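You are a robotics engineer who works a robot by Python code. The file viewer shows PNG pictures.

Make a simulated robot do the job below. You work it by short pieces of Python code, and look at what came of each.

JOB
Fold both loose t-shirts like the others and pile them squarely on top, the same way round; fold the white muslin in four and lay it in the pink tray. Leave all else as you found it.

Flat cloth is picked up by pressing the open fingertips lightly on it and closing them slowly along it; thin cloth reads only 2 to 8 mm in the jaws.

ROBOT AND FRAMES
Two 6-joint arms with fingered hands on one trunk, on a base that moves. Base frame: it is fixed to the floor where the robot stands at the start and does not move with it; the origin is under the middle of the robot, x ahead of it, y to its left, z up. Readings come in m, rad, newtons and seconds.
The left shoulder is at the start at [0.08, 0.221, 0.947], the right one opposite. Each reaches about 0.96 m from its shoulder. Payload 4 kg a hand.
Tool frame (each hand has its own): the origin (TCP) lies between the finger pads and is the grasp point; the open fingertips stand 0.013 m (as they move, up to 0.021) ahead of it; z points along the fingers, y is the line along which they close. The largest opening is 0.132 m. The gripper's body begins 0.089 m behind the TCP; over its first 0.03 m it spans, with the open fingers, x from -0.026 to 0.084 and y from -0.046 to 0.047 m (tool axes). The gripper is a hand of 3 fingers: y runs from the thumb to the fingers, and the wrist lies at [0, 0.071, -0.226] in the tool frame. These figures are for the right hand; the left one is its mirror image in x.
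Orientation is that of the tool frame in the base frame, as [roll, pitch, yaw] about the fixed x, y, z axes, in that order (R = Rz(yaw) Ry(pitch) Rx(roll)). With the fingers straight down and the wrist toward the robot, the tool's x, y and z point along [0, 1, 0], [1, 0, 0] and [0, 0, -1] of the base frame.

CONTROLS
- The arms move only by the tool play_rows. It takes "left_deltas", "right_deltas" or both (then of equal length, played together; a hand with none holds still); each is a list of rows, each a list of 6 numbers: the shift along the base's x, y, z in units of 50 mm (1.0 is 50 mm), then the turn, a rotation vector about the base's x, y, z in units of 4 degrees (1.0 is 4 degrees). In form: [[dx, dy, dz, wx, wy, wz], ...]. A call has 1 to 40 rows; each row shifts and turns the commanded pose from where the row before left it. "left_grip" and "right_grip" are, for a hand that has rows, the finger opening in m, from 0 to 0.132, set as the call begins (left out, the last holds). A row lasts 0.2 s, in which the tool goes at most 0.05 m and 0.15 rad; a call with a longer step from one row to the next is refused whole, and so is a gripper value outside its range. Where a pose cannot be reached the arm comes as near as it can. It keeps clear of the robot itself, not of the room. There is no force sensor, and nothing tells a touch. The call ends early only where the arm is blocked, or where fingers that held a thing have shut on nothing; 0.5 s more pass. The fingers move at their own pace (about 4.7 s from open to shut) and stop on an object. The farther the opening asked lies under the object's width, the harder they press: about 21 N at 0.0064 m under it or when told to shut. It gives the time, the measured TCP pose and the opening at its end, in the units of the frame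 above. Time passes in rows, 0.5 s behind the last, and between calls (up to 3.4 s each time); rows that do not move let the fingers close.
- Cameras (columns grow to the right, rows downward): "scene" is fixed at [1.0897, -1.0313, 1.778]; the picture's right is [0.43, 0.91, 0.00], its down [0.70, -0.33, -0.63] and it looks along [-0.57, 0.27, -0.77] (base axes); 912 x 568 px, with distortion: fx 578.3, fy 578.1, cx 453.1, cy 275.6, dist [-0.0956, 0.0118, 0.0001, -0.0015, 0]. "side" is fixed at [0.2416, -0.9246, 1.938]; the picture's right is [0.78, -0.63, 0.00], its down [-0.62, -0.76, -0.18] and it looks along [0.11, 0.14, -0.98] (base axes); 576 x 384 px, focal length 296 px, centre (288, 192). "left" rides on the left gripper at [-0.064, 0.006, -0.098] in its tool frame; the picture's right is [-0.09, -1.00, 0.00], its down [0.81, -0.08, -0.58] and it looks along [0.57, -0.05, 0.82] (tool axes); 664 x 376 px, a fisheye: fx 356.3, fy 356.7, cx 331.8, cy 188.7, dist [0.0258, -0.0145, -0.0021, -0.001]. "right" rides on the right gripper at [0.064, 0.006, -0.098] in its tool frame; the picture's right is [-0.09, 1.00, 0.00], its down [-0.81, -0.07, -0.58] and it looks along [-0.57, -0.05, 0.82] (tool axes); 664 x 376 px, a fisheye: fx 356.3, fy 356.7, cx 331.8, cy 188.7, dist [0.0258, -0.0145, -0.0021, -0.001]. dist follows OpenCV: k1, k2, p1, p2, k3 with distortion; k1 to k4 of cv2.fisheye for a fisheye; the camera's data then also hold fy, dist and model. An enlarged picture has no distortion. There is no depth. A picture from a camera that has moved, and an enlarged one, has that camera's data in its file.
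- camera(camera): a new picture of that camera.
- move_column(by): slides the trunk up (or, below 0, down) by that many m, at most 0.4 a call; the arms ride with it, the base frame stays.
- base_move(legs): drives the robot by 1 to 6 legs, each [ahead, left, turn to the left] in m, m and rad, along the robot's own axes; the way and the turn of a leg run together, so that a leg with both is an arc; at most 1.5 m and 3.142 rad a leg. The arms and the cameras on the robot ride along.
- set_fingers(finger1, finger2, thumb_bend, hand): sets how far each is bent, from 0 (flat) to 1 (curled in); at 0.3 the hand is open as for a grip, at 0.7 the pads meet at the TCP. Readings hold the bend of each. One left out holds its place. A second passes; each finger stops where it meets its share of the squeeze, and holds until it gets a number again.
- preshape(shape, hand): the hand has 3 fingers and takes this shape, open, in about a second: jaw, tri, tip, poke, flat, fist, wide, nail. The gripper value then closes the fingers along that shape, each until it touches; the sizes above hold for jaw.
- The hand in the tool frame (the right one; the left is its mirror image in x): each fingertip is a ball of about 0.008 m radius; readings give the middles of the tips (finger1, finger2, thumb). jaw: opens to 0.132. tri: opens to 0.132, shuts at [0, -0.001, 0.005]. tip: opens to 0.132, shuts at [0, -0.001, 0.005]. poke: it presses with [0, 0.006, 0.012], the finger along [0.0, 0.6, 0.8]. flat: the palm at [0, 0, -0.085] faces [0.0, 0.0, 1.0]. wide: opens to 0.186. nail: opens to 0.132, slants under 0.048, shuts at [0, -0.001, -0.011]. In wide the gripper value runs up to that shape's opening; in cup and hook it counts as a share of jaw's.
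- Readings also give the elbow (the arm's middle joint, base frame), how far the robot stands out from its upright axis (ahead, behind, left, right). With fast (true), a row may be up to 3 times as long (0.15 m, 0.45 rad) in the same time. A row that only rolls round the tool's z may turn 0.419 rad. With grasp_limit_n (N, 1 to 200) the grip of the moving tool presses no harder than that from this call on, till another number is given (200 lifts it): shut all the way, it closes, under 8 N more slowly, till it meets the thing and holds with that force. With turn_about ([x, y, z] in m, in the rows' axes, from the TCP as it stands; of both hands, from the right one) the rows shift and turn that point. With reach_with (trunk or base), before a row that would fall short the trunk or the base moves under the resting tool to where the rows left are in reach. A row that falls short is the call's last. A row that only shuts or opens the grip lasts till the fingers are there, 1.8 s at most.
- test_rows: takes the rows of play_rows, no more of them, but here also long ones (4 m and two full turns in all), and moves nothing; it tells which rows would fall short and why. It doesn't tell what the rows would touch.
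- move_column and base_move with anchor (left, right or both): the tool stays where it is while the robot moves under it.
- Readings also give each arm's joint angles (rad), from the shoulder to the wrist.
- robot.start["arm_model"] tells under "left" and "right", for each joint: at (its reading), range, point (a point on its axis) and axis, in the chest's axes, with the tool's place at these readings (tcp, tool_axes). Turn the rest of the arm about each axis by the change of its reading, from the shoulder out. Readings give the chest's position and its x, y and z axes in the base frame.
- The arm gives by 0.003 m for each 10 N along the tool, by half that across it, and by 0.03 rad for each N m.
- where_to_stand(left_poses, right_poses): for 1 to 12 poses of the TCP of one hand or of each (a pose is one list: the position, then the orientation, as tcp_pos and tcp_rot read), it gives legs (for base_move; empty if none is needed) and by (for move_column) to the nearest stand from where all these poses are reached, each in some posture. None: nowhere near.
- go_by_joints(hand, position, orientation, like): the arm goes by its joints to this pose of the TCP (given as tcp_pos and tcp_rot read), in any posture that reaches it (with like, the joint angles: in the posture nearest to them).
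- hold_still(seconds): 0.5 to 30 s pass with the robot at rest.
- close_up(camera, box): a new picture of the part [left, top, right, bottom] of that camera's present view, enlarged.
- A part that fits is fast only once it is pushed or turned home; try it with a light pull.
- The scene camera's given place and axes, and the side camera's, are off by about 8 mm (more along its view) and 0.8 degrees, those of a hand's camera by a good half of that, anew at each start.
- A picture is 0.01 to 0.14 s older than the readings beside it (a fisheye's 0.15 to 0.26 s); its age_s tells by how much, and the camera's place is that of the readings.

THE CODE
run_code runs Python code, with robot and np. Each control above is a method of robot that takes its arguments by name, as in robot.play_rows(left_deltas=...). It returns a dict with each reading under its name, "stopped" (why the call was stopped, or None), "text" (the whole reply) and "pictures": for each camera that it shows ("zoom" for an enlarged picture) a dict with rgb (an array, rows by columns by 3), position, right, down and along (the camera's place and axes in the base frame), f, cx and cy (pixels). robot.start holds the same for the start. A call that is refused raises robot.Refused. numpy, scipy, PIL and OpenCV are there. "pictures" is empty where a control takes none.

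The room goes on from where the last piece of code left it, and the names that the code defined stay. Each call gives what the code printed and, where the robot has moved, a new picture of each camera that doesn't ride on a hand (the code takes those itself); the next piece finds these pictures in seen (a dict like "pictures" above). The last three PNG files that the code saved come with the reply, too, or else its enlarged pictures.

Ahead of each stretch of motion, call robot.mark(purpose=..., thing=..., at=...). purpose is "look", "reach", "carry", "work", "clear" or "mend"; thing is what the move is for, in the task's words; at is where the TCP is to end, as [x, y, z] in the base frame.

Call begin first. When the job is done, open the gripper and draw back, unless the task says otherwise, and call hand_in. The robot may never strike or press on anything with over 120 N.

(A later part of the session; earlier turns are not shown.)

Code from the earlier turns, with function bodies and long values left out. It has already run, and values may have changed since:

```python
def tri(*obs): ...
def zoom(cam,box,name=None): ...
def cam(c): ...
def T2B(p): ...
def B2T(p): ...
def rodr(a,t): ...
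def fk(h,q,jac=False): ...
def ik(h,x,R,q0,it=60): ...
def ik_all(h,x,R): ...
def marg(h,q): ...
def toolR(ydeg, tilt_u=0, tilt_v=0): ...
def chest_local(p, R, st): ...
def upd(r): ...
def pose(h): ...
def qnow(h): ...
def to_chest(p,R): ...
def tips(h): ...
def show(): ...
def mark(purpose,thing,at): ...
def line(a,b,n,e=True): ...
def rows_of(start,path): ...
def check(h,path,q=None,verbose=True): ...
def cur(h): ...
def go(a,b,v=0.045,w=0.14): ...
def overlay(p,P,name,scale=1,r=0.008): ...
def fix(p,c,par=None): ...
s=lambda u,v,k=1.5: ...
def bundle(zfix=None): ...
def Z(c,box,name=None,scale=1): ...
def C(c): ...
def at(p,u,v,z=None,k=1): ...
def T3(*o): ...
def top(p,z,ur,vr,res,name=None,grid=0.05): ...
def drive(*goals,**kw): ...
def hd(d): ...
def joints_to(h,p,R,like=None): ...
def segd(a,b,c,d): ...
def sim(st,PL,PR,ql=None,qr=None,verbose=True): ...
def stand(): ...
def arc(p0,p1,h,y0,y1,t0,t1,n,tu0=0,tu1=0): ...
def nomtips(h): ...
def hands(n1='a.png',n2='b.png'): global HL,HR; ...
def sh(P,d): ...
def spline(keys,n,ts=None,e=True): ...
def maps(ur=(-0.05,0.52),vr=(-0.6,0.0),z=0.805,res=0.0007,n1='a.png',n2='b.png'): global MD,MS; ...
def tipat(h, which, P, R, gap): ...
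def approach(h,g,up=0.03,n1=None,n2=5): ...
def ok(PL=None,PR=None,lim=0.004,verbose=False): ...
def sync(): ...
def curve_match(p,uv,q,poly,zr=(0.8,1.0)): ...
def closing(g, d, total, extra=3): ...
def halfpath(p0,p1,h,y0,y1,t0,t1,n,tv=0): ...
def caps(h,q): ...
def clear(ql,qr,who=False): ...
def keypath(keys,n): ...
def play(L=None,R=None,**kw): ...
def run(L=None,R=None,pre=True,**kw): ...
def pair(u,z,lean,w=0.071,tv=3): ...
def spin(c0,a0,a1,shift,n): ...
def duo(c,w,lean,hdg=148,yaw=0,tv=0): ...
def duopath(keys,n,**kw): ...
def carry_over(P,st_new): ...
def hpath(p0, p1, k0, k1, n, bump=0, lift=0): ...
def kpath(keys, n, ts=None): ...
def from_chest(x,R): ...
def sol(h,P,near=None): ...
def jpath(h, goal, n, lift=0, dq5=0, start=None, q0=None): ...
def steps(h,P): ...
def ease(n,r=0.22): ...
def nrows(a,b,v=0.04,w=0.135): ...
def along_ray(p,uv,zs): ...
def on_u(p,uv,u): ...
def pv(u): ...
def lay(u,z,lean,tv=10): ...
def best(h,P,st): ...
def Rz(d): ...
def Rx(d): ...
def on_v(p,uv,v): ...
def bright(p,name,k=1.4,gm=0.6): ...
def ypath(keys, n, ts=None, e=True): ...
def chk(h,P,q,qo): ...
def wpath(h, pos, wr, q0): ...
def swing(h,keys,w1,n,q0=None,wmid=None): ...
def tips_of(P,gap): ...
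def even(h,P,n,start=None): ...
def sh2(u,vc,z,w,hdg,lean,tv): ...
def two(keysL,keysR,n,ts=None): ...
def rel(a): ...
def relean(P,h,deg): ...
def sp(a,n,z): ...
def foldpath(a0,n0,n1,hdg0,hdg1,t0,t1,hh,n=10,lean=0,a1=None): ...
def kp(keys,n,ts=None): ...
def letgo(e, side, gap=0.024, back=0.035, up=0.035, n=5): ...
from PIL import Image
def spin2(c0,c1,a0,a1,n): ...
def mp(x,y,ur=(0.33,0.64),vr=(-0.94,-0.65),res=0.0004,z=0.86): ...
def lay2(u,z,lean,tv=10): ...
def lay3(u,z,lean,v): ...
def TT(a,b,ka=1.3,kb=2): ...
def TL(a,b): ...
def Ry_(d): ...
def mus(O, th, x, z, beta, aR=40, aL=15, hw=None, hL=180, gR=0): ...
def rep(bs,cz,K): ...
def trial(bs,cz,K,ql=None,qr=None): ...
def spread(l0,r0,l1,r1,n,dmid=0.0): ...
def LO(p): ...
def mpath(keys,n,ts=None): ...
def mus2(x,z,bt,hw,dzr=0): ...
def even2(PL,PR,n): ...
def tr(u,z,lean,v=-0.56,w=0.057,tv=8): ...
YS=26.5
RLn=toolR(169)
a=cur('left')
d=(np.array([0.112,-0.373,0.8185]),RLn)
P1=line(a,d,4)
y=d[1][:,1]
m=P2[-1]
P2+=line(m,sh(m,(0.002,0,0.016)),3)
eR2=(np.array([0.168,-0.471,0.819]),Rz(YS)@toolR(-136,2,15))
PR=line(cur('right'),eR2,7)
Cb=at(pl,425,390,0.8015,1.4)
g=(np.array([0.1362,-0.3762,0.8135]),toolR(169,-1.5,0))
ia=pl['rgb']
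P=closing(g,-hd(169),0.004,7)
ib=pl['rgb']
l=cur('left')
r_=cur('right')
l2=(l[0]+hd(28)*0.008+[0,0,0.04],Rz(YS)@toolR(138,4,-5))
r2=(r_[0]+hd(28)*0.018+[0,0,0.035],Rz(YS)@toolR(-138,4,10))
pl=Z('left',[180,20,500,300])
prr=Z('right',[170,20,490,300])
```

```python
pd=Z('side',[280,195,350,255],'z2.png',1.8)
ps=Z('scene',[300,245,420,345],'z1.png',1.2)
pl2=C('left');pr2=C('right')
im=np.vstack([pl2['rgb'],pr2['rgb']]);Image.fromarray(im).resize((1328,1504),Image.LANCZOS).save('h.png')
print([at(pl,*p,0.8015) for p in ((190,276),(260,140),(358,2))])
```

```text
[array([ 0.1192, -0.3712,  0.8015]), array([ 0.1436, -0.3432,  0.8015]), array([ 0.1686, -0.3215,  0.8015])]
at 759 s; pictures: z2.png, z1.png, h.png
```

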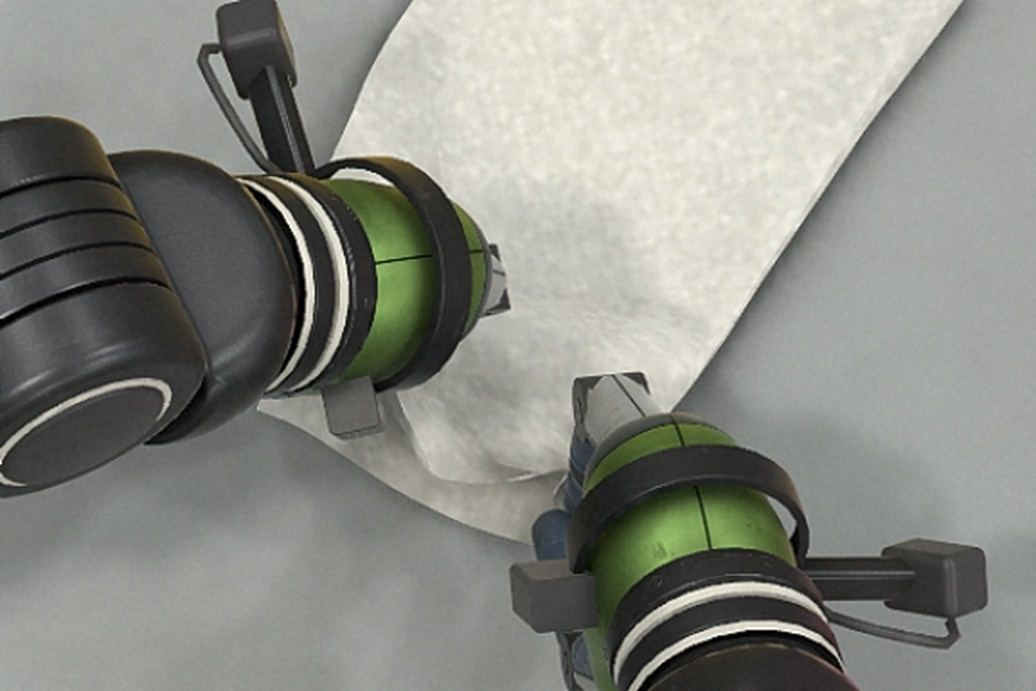

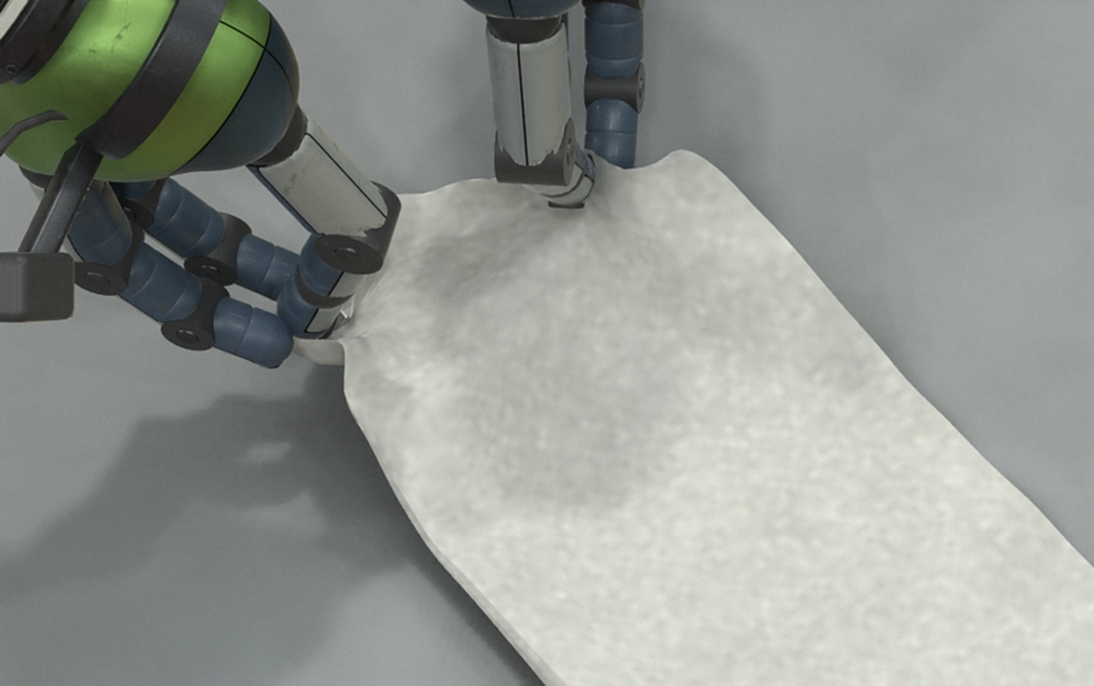

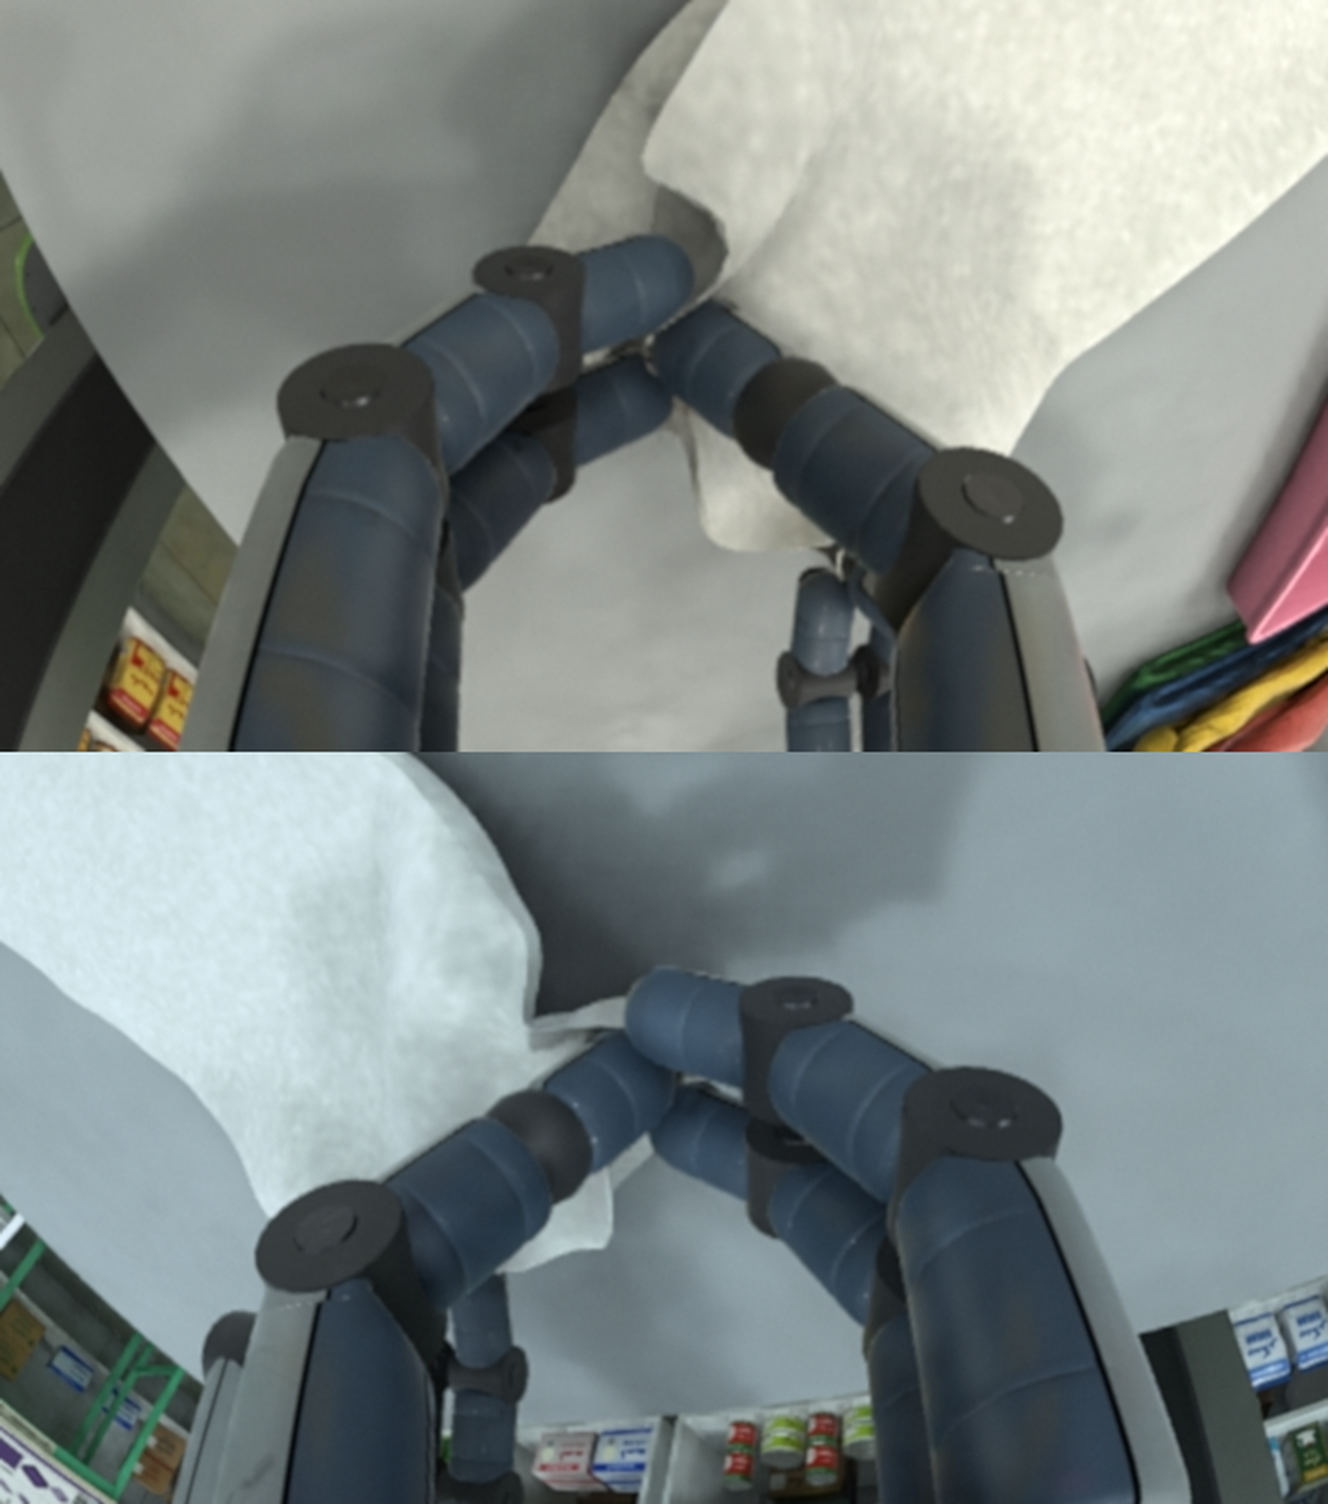

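```python
eL=(np.array([0.148,-0.380,0.834]),toolR(164,1,-1));eR=(np.array([0.166,-0.472,0.8195]),Rz(YS)@toolR(-146,3,19))
PL=line(cur('left'),eL,7);PR=line(cur('right'),eR,7)
print(ok([(np.array([0.150,-0.390,0.8145]),toolR(163))],[eR],verbose=True))
run(L=PL,R=PR)
pl=Z('left',[160,20,480,300],'h.png',1.4)
pd=Z('side',[280,195,350,255],'z2.png',1.8)
```

```text
left [-0.29  0.33  1.33  0.22 -1.    2.79] [-0.29  0.33  1.33  0.22 -1.    2.79]
right [-0.11  0.28  1.34  0.8  -1.04  2.37] [-0.11  0.28  1.34  0.8  -1.04  2.37]
clear 0.023
True
clear 0.027
t 760.4 stopped None base [-0.435 -0.601] 16.8 chest z 1.3899
  left [ 0.1477 -0.3805  0.833 ] y [-0.96  0.28 -0.02] z [ 0.02 -0.02 -1.  ] gap 0.0 q [-0.27  0.3   1.42  0.24 -1.04  2.79] tipz [0.8278 0.8279 0.8294]
  right [ 0.1657 -0.4727  0.8196] y [-0.5  -0.83 -0.22] z [-0.1   0.31 -0.95] gap 0.0 q [-0.11  0.27  1.35  0.79 -1.04  2.38] tipz [0.8115 0.816  0.8169]
at 761 s; pictures: scene, side, h.png, z2.png
```

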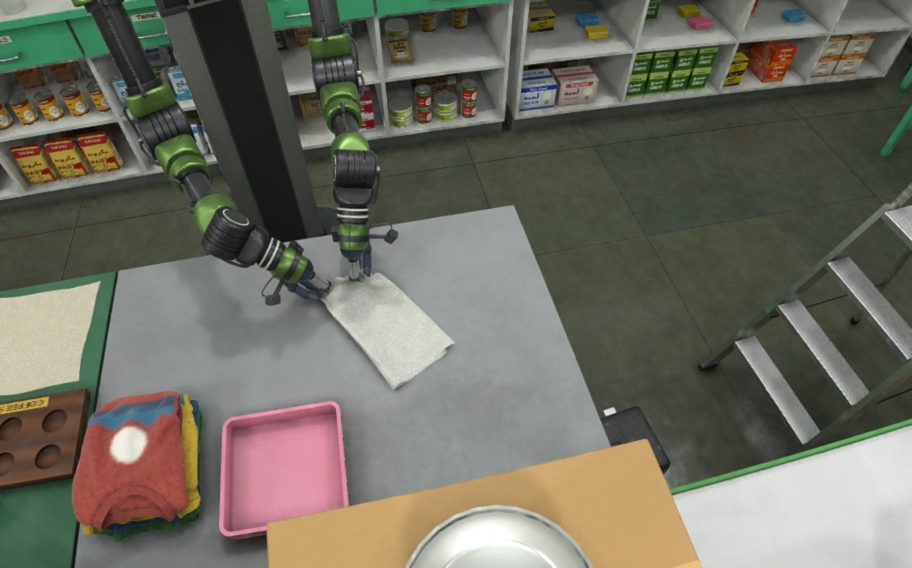

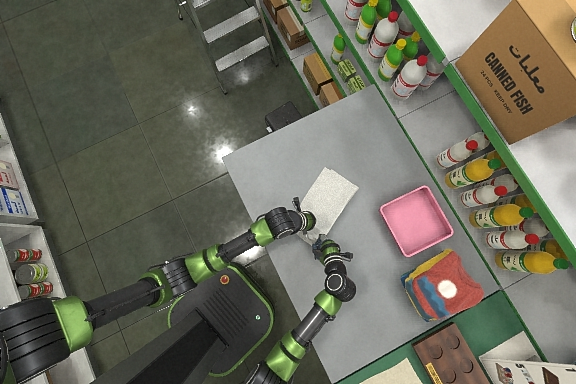

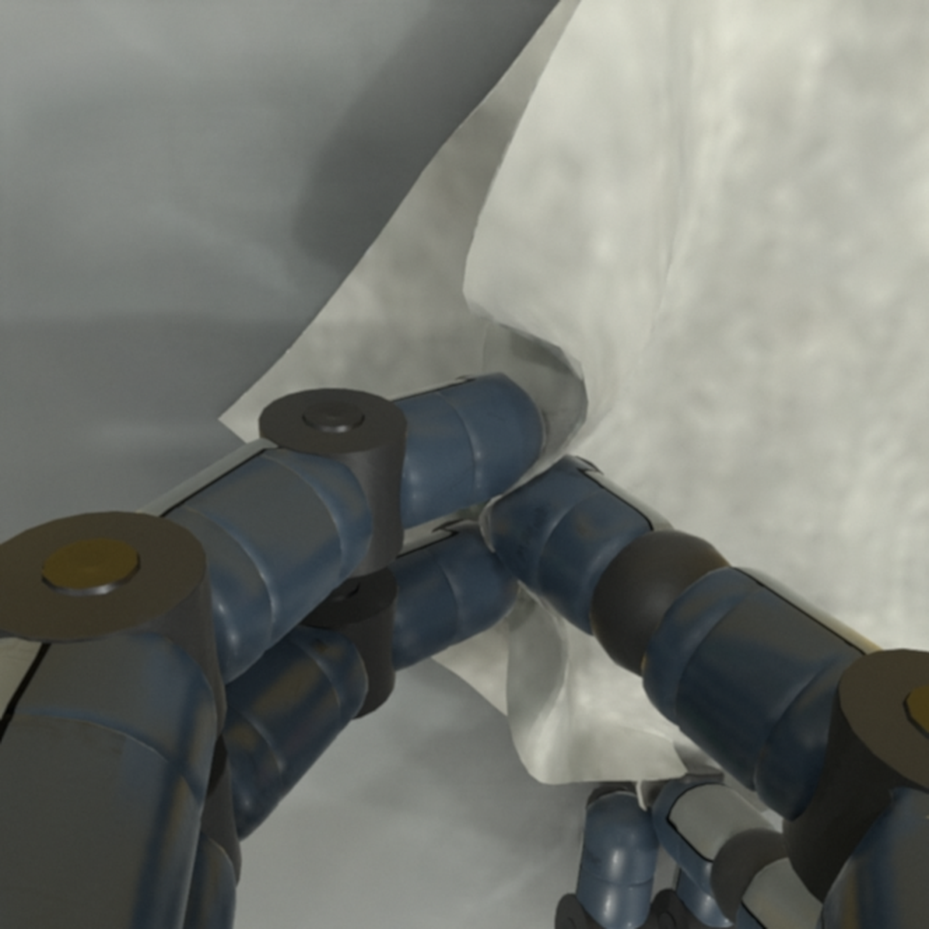

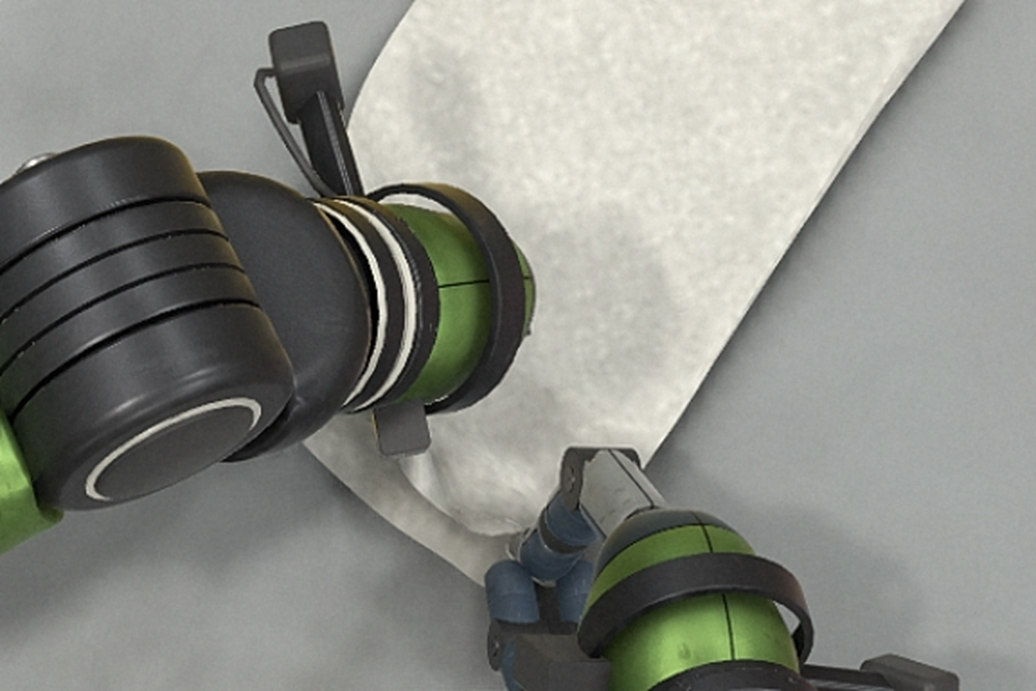

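```python
Cb=at(pl,219,418,0.8015,1.4);print(Cb)
print([at(pl,*p,0.8015,1.4) for p in ((290,348),(370,248),(450,135),(558,2))])
print([at(pl,*p,0.8015,1.4) for p in ((246,441),(432,660),(505,715))],[at(pd,*p,0.8015,1.8) for p in ((303,445),(380,518),(485,588))])
print(np.round(tips('left'),4))
```

```text
[ 0.102  -0.3706  0.8015]
[array([ 0.117 , -0.3617,  0.8015]), array([ 0.1331, -0.3497,  0.8015]), array([ 0.1476, -0.3375,  0.8015]), array([ 0.1641, -0.3255,  0.8015])]
[array([ 0.1047, -0.3754,  0.8015]), array([ 0.1227, -0.4282,  0.8015]), array([ 0.1336, -0.4461,  0.8015])] [array([ 0.1113, -0.4014,  0.8015]), array([ 0.1229, -0.4341,  0.8015]), array([ 0.1431, -0.4699,  0.8015])]
[[ 0.1463 -0.3672  0.8278]
 [ 0.1394 -0.3899  0.8279]
 [ 0.1522 -0.3823  0.8294]]
at 761 s; pictures: none, as the robot has not moved
```

```python
RLn=toolR(166)
d=(np.array([0.164,-0.3755,0.8185]),RLn)
P1=spline([cur('left'),sh(d,(-0.004,-0.001,0.010)),d],5)
run(L=P1,quiet=True)
y=d[1][:,1]
P2=[sh(d,y*min(0.012,0.003*(i+1))) for i in range(5)]
m=P2[-1]
P2+=spline([m,sh(m,(-0.002,0,0.008)),(np.array([0.136,-0.381,0.836]),RLn)],5)
run(L=P2,lg=0.024)
pl=Z('left',[180,20,500,300],'h.png',1.4)
pd=Z('side',[280,195,350,255],'z2.png',1.8)
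```

```text
t 769.6 stopped None base [-0.435 -0.601] 16.8 chest z 1.3899
  left [ 0.1354 -0.3817  0.835 ] y [-0.97  0.24 -0.  ] z [ 0.  0. -1.] gap 0.0227 q [-0.28  0.28  1.47  0.18 -1.07  2.86] tipz [0.83   0.83   0.8308]
  right [ 0.1657 -0.4727  0.8196] y [-0.5  -0.83 -0.22] z [-0.1   0.31 -0.95] gap 0.0 q [-0.11  0.27  1.35  0.79 -1.04  2.38] tipz [0.8115 0.816  0.8169]
at 771 s; pictures: scene, side, h.png, z2.png
```

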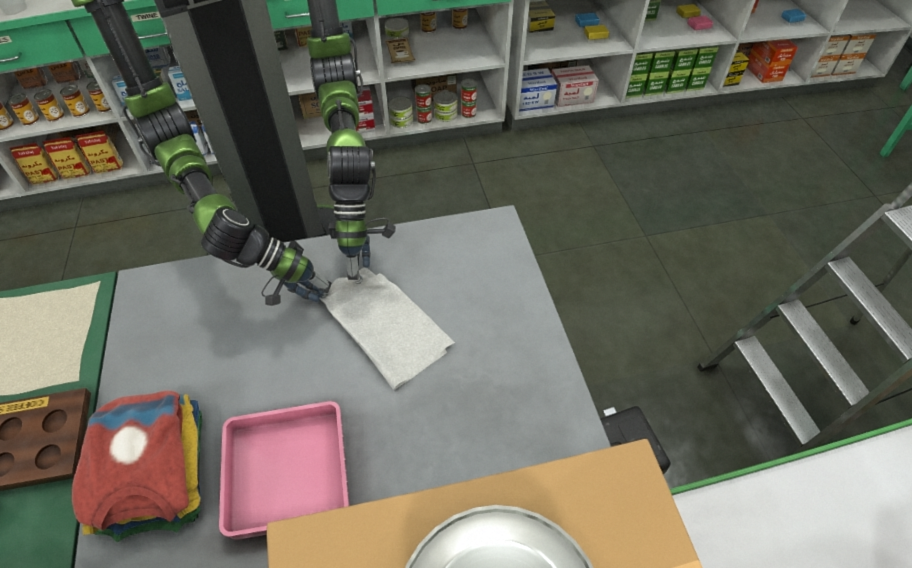

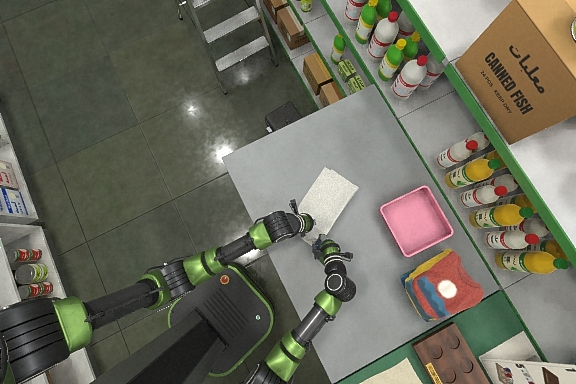

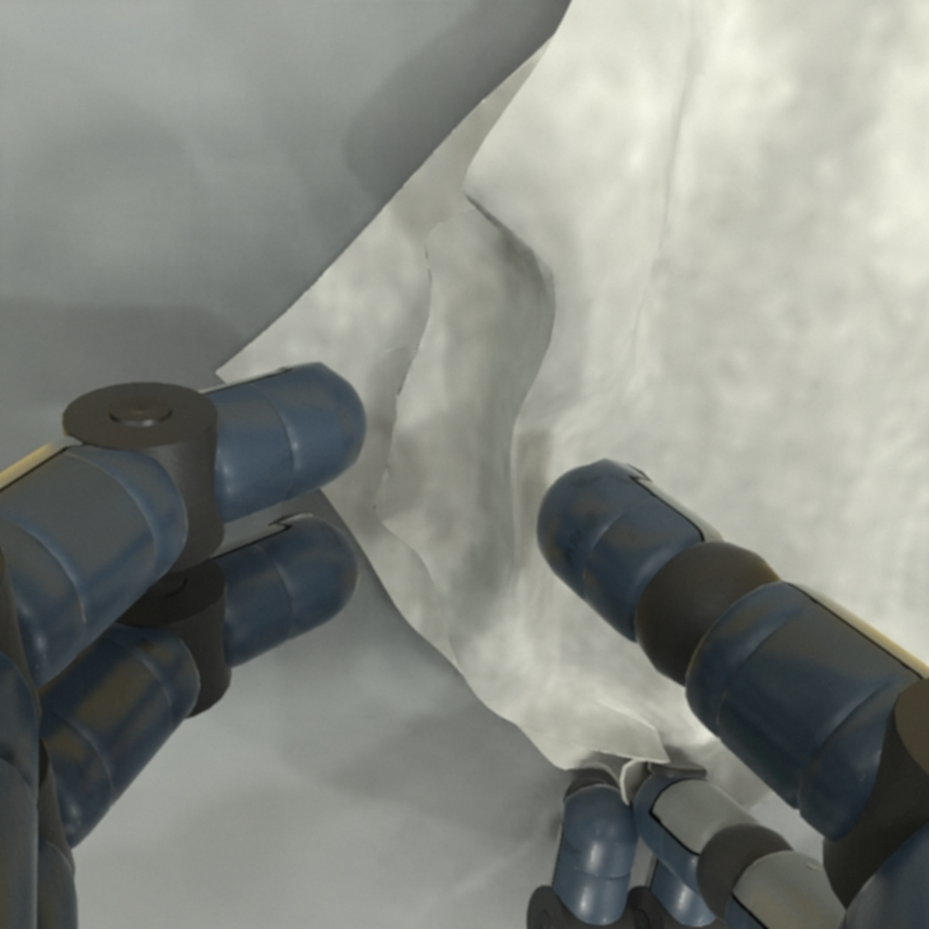

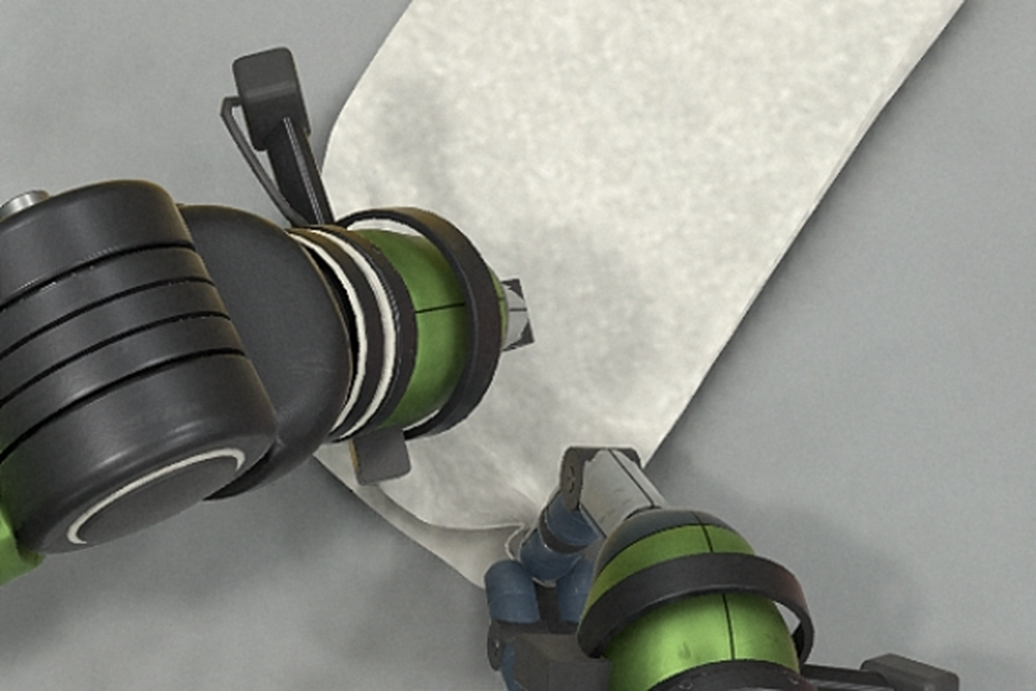

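```python
def enh(p,name,k=1.5,lo=110,hi=235):
    g=np.clip((p['rgb'].astype(float)-lo)/(hi-lo),0,1)*255;Image.fromarray(g.astype(np.uint8)).resize((int(g.shape[1]*k),int(g.shape[0]*k)),Image.LANCZOS).save(name)
pl3=Z('left',[250,60,410,240]);enh(pl3,'h.png',1.6,120,225)
pr3=Z('right',[200,170,400,340]);enh(pr3,'h2.png',1.4,80,230)
ps=Z('scene',[325,250,405,315]);enh(ps,'z1.png',1.2,100,230)
```

```text
at 775 s; pictures: h.png, h2.png, z1.png
```

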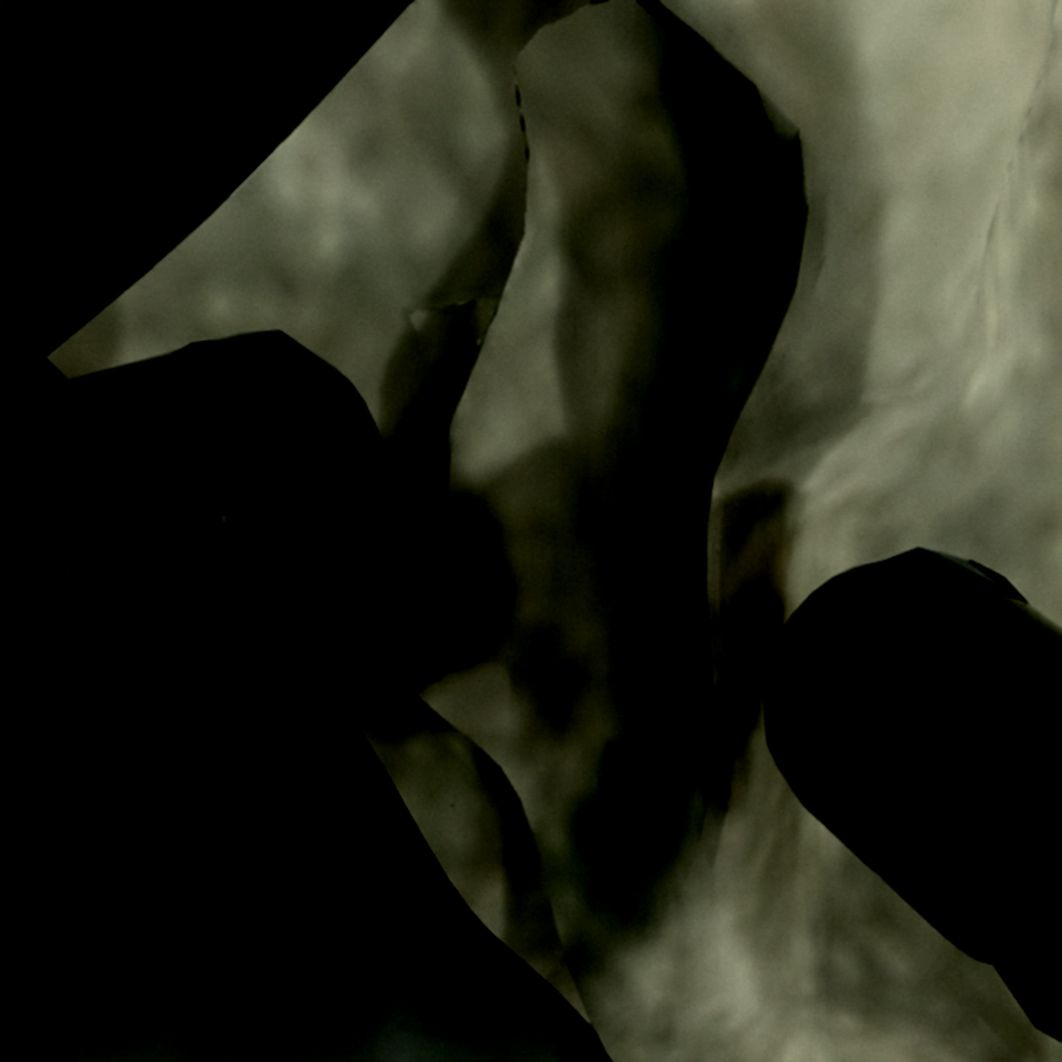

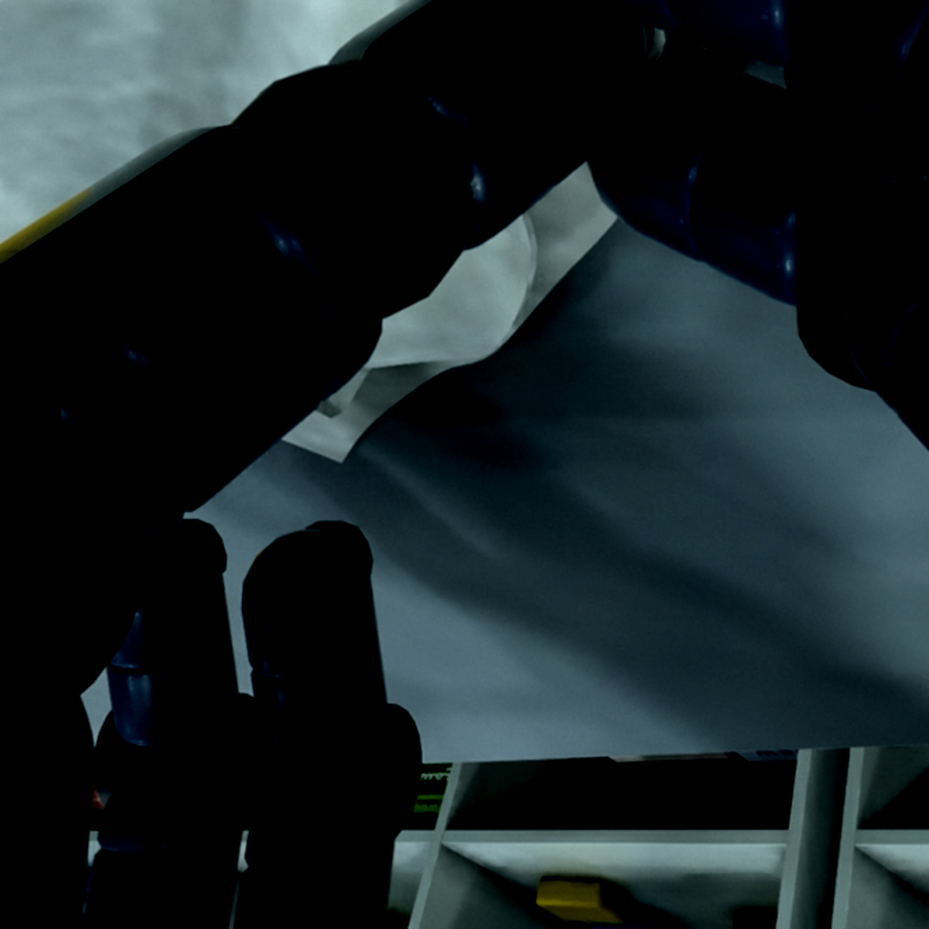

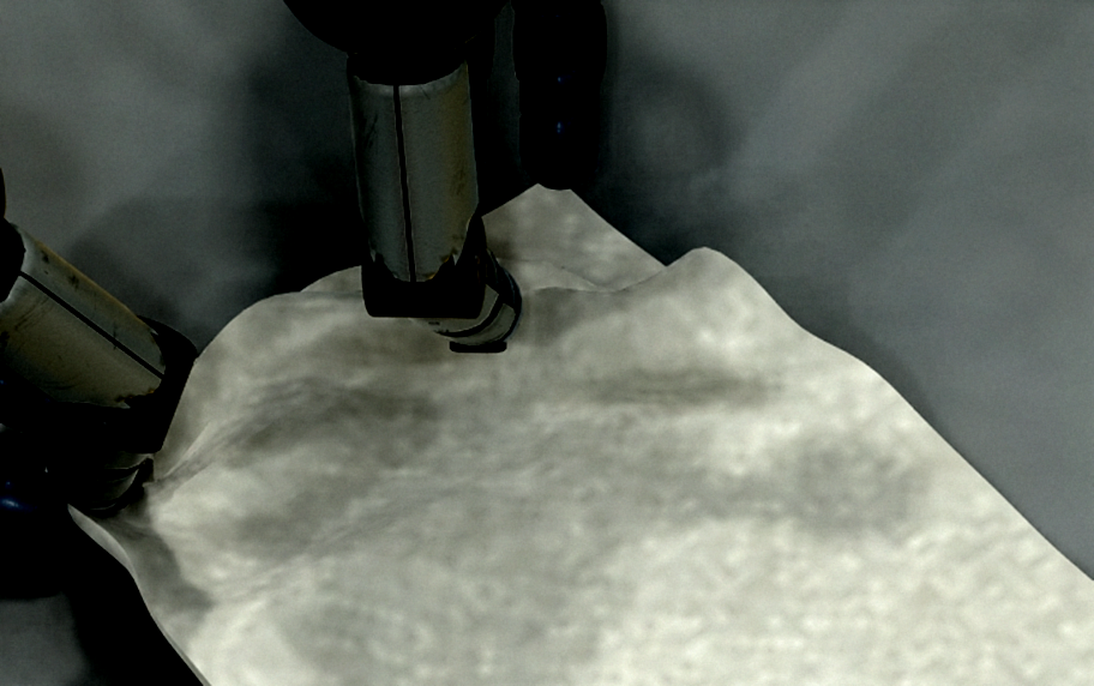

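```python
print('bottom tip',at(pl3,48,357,0.8015,1.6))
print('top tip',at(pl3,412,315,0.803,1.6),'pleat',at(pl3,520,70,0.807,1.6),at(pl3,450,430,0.807,1.6),at(pl3,422,695,0.807,1.6))
print('ridge',at(pl3,800,130,0.815,1.6),at(pl3,712,490,0.815,1.6))
print('bottom edges',at(pl3,250,175,0.8015,1.6),at(pl3,412,2,0.8015,1.6),at(pl3,367,735,0.8015,1.6),at(pl3,480,915,0.8015,1.6))
```

```text
bottom tip [ 0.1003 -0.3681  0.8015]
top tip [ 0.1264 -0.3685  0.803 ] pleat [ 0.1367 -0.3523  0.807 ] [ 0.128  -0.3755  0.807 ] [ 0.1219 -0.3965  0.807 ]
ridge [ 0.1529 -0.356   0.815 ] [ 0.1452 -0.3787  0.815 ]
bottom edges [ 0.1175 -0.3577  0.8015] [ 0.1303 -0.3485  0.8015] [ 0.1159 -0.403   0.8015] [ 0.1215 -0.4225  0.8015]
at 775 s; pictures: none, as the robot has not moved
```

```python
Rn=toolR(166.5,-0.5,0)
g=tipat('left','f',(0.1146,-0.3737,0.8085),Rn,0.0227);g[0][2]=0.8135;print(np.round(g[0],4))
run(L=line(cur('left'),g,5))
print(np.round(tips('left'),4))
pl=Z('left',[230,60,450,260]);ia=pl['rgb']
P=closing(g,-hd(166.5),0.008,6)
run(L=P,lg=0)
pl=Z('left',[230,60,450,260]);ib=pl['rgb']
l=cur('left');r_=cur('right')
l2=(l[0]+hd(28)*0.004+[0,0,0.042],Rz(YS)@toolR(140,4,-7));r2=(r_[0]+hd(28)*0.018+[0,0,0.036],Rz(YS)@toolR(-144,4,13))
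run(L=line(l,l2,6),R=line(r_,r2,6))
pl=Z('left',[180,20,500,300]);prr=Z('right',[170,20,490,300])
Image.fromarray(np.vstack([np.hstack([ia,ib]),np.hstack([pl['rgb'],prr['rgb']])])).save('h.png')
pd=Z('side',[280,195,350,255],'z2.png',1.8)
```

```text
[ 0.1335 -0.3782  0.8135]
t 777.1 stopped None base [-0.435 -0.601] 16.8 chest z 1.39
  left [ 0.1342 -0.3788  0.8155] y [-0.97  0.23  0.  ] z [-0.  0. -1.] gap 0.0234 q [-0.28  0.28  1.41  0.18 -1.02  2.85] tipz [0.8106 0.8107 0.8115]
  right [ 0.1655 -0.4728  0.8197] y [-0.5  -0.83 -0.22] z [-0.1   0.31 -0.95] gap 0.0 q [-0.11  0.27  1.35  0.79 -1.04  2.38] tipz [0.8117 0.8161 0.817 ]
[[ 0.1175 -0.3622  0.8106]
 [ 0.1114 -0.386   0.8107]
 [ 0.1543 -0.3835  0.8115]]
t 779.8 stopped None base [-0.435 -0.601] 16.8 chest z 1.3899
  left [ 0.1419 -0.3803  0.8155] y [-0.97  0.23  0.01] z [-0.01  0.   -1.  ] gap 0.0 q [-0.28  0.3   1.38  0.18 -1.01  2.85] tipz [0.8107 0.81   0.811 ]
  right [ 0.1658 -0.4728  0.8197] y [-0.5  -0.83 -0.22] z [-0.1   0.31 -0.95] gap 0.0 q [-0.11  0.27  1.35  0.79 -1.04  2.38] tipz [0.8116 0.8161 0.817 ]
t 781.9 stopped None base [-0.435 -0.601] 16.8 chest z 1.3899
  left [ 0.1444 -0.3782  0.8541] y [-0.96  0.23 -0.13] z [ 0.12 -0.08 -0.99] gap 0.0 q [-0.24  0.23  1.55  0.29 -1.    2.82] tipz [0.8483 0.8486 0.8513]
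  right [ 0.1814 -0.464   0.8556] y [-0.46 -0.87 -0.19] z [-0.04  0.23 -0.97] gap 0.0 q [-0.15  0.31  1.42  0.66 -1.1   2.44] tipz [0.8487 0.8508 0.8526]
at 784 s; pictures: scene, side, h.png, z2.png
```

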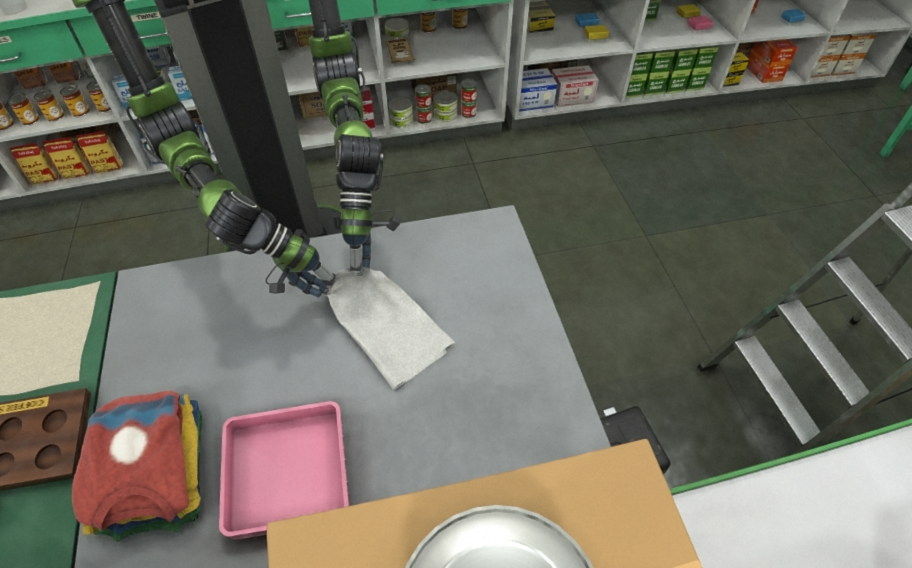

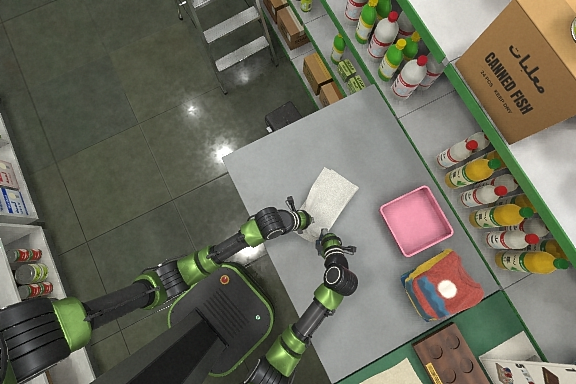

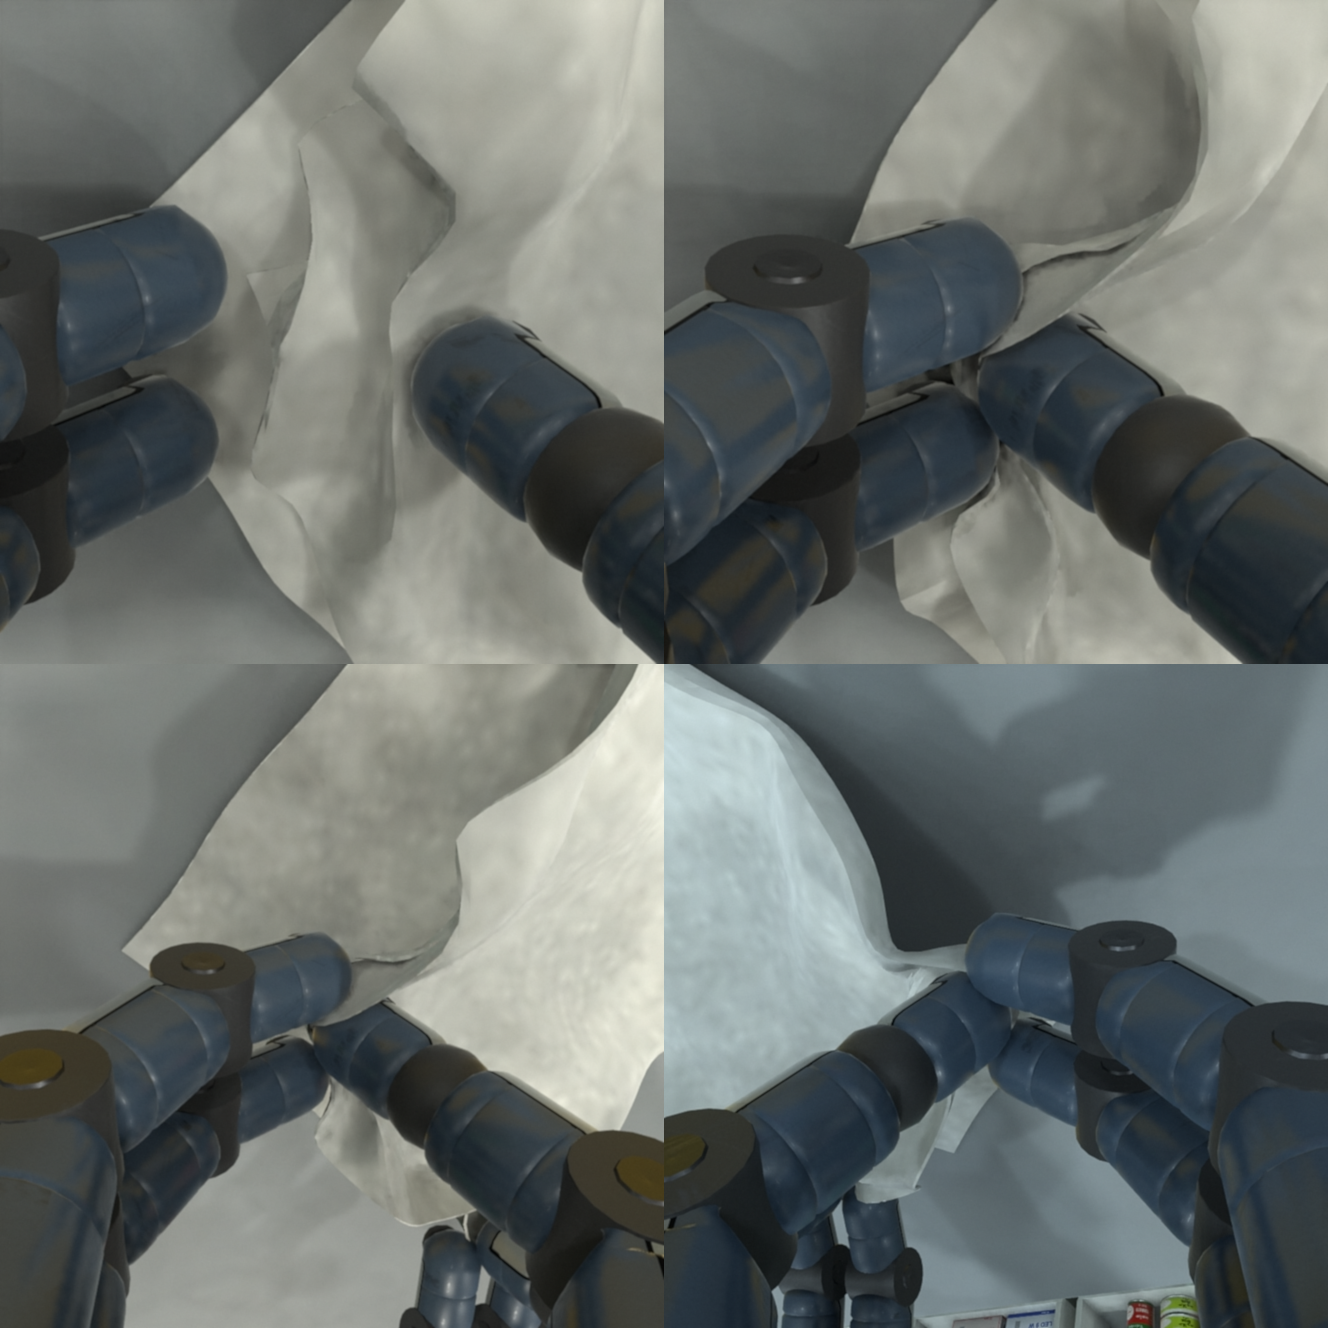

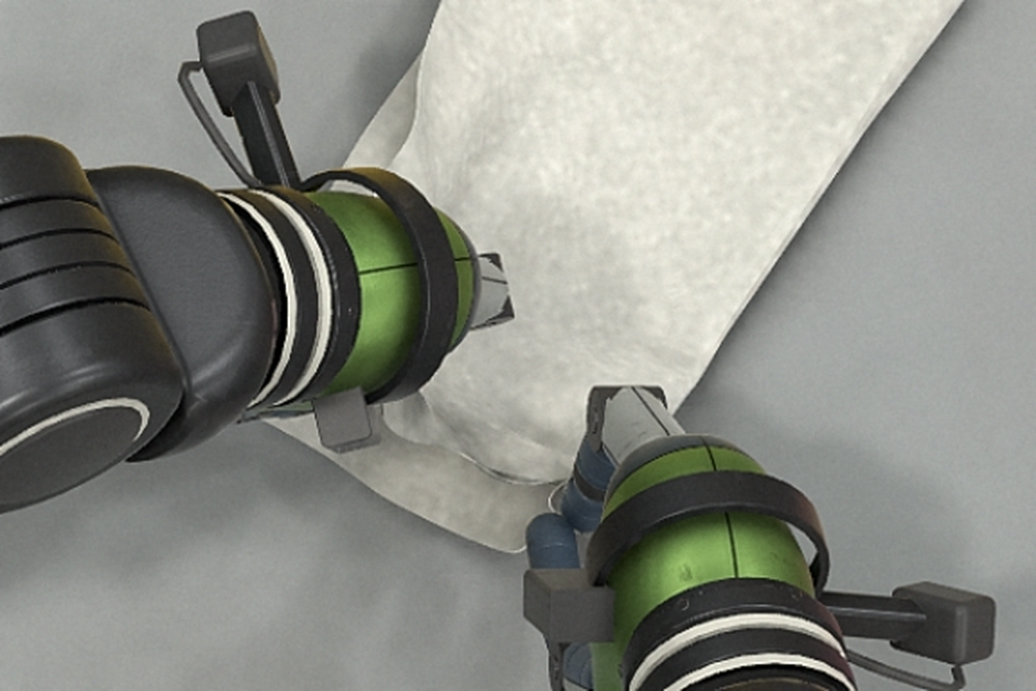

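```python
l=cur('left');r_=cur('right')
d=(np.array([0.133,-0.374,0.846]),l[1])
Lg=(np.array([0.13,-0.29,0.93]),Rz(17)@Rx(-52)@toolR(160))
print(best('left',Lg,stand()))
PL=line(l,d,3);run(L=PL,quiet=True)
PL=[d]*3+even('left',spline([d,sh(d,(-0.004,0.012,0.025)),Lg],30),14,start=d)
Rg=(np.array([0.225,-0.435,0.985]),Rz(22)@toolR(-140,12,16))
PR=[r_]*6+even('right',spline([r_,sh(r_,(0.012,0.01,0.06)),Rg],30),14)
PL=PL+[PL[-1]]*(len(PR)-len(PL))
print(steps('left',PL),steps('right',PR),ok(PL,PR,verbose=True))
run(L=PL,R=PR,lg=0.036)
ps=Z('scene',[280,215,470,400],'z1.png',1.2)
pl=C('left');prr=C('right')
im=np.vstack([pl['rgb'],prr['rgb']]);Image.fromarray(im).resize((1328,1504),Image.LANCZOS).save('h.png')
pd=Z('side',[270,160,380,260],'z2.png',1.8)
```

```text
(array([ 0.22,  0.32,  1.37,  1.18, -1.16,  2.74]), np.float64(0.27))
left [-0.23  0.2   1.4   0.3  -1.17  2.74] [ 0.22  0.3   1.63  1.18 -0.99  2.81]
right [-0.16  0.32  1.41  0.62 -1.21  2.44] [-0.15  0.42  1.58  0.66 -1.1   2.55]
clear 0.041
(np.float64(0.015), np.float64(0.085)) (np.float64(0.012), np.float64(0.027)) True
t 790.5 stopped None base [-0.435 -0.601] 16.8 chest z 1.3899
  left [ 0.1295 -0.2894  0.9292] y [-0.96 -0.07 -0.27] z [ 0.23 -0.75 -0.62] gap 0.036 q [ 0.22  0.3   1.41  1.18 -1.18  2.74] tipz [0.9098 0.9285 0.9346]
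  right [ 0.2245 -0.4345  0.9852] y [-0.45 -0.83 -0.33] z [ 0.08  0.33 -0.94] gap 0.0 q [-0.16  0.42  1.6   0.64 -1.18  2.56] tipz [0.9787 0.9793 0.9834]
at 793 s; pictures: scene, side, z1.png, h.png, z2.png
```

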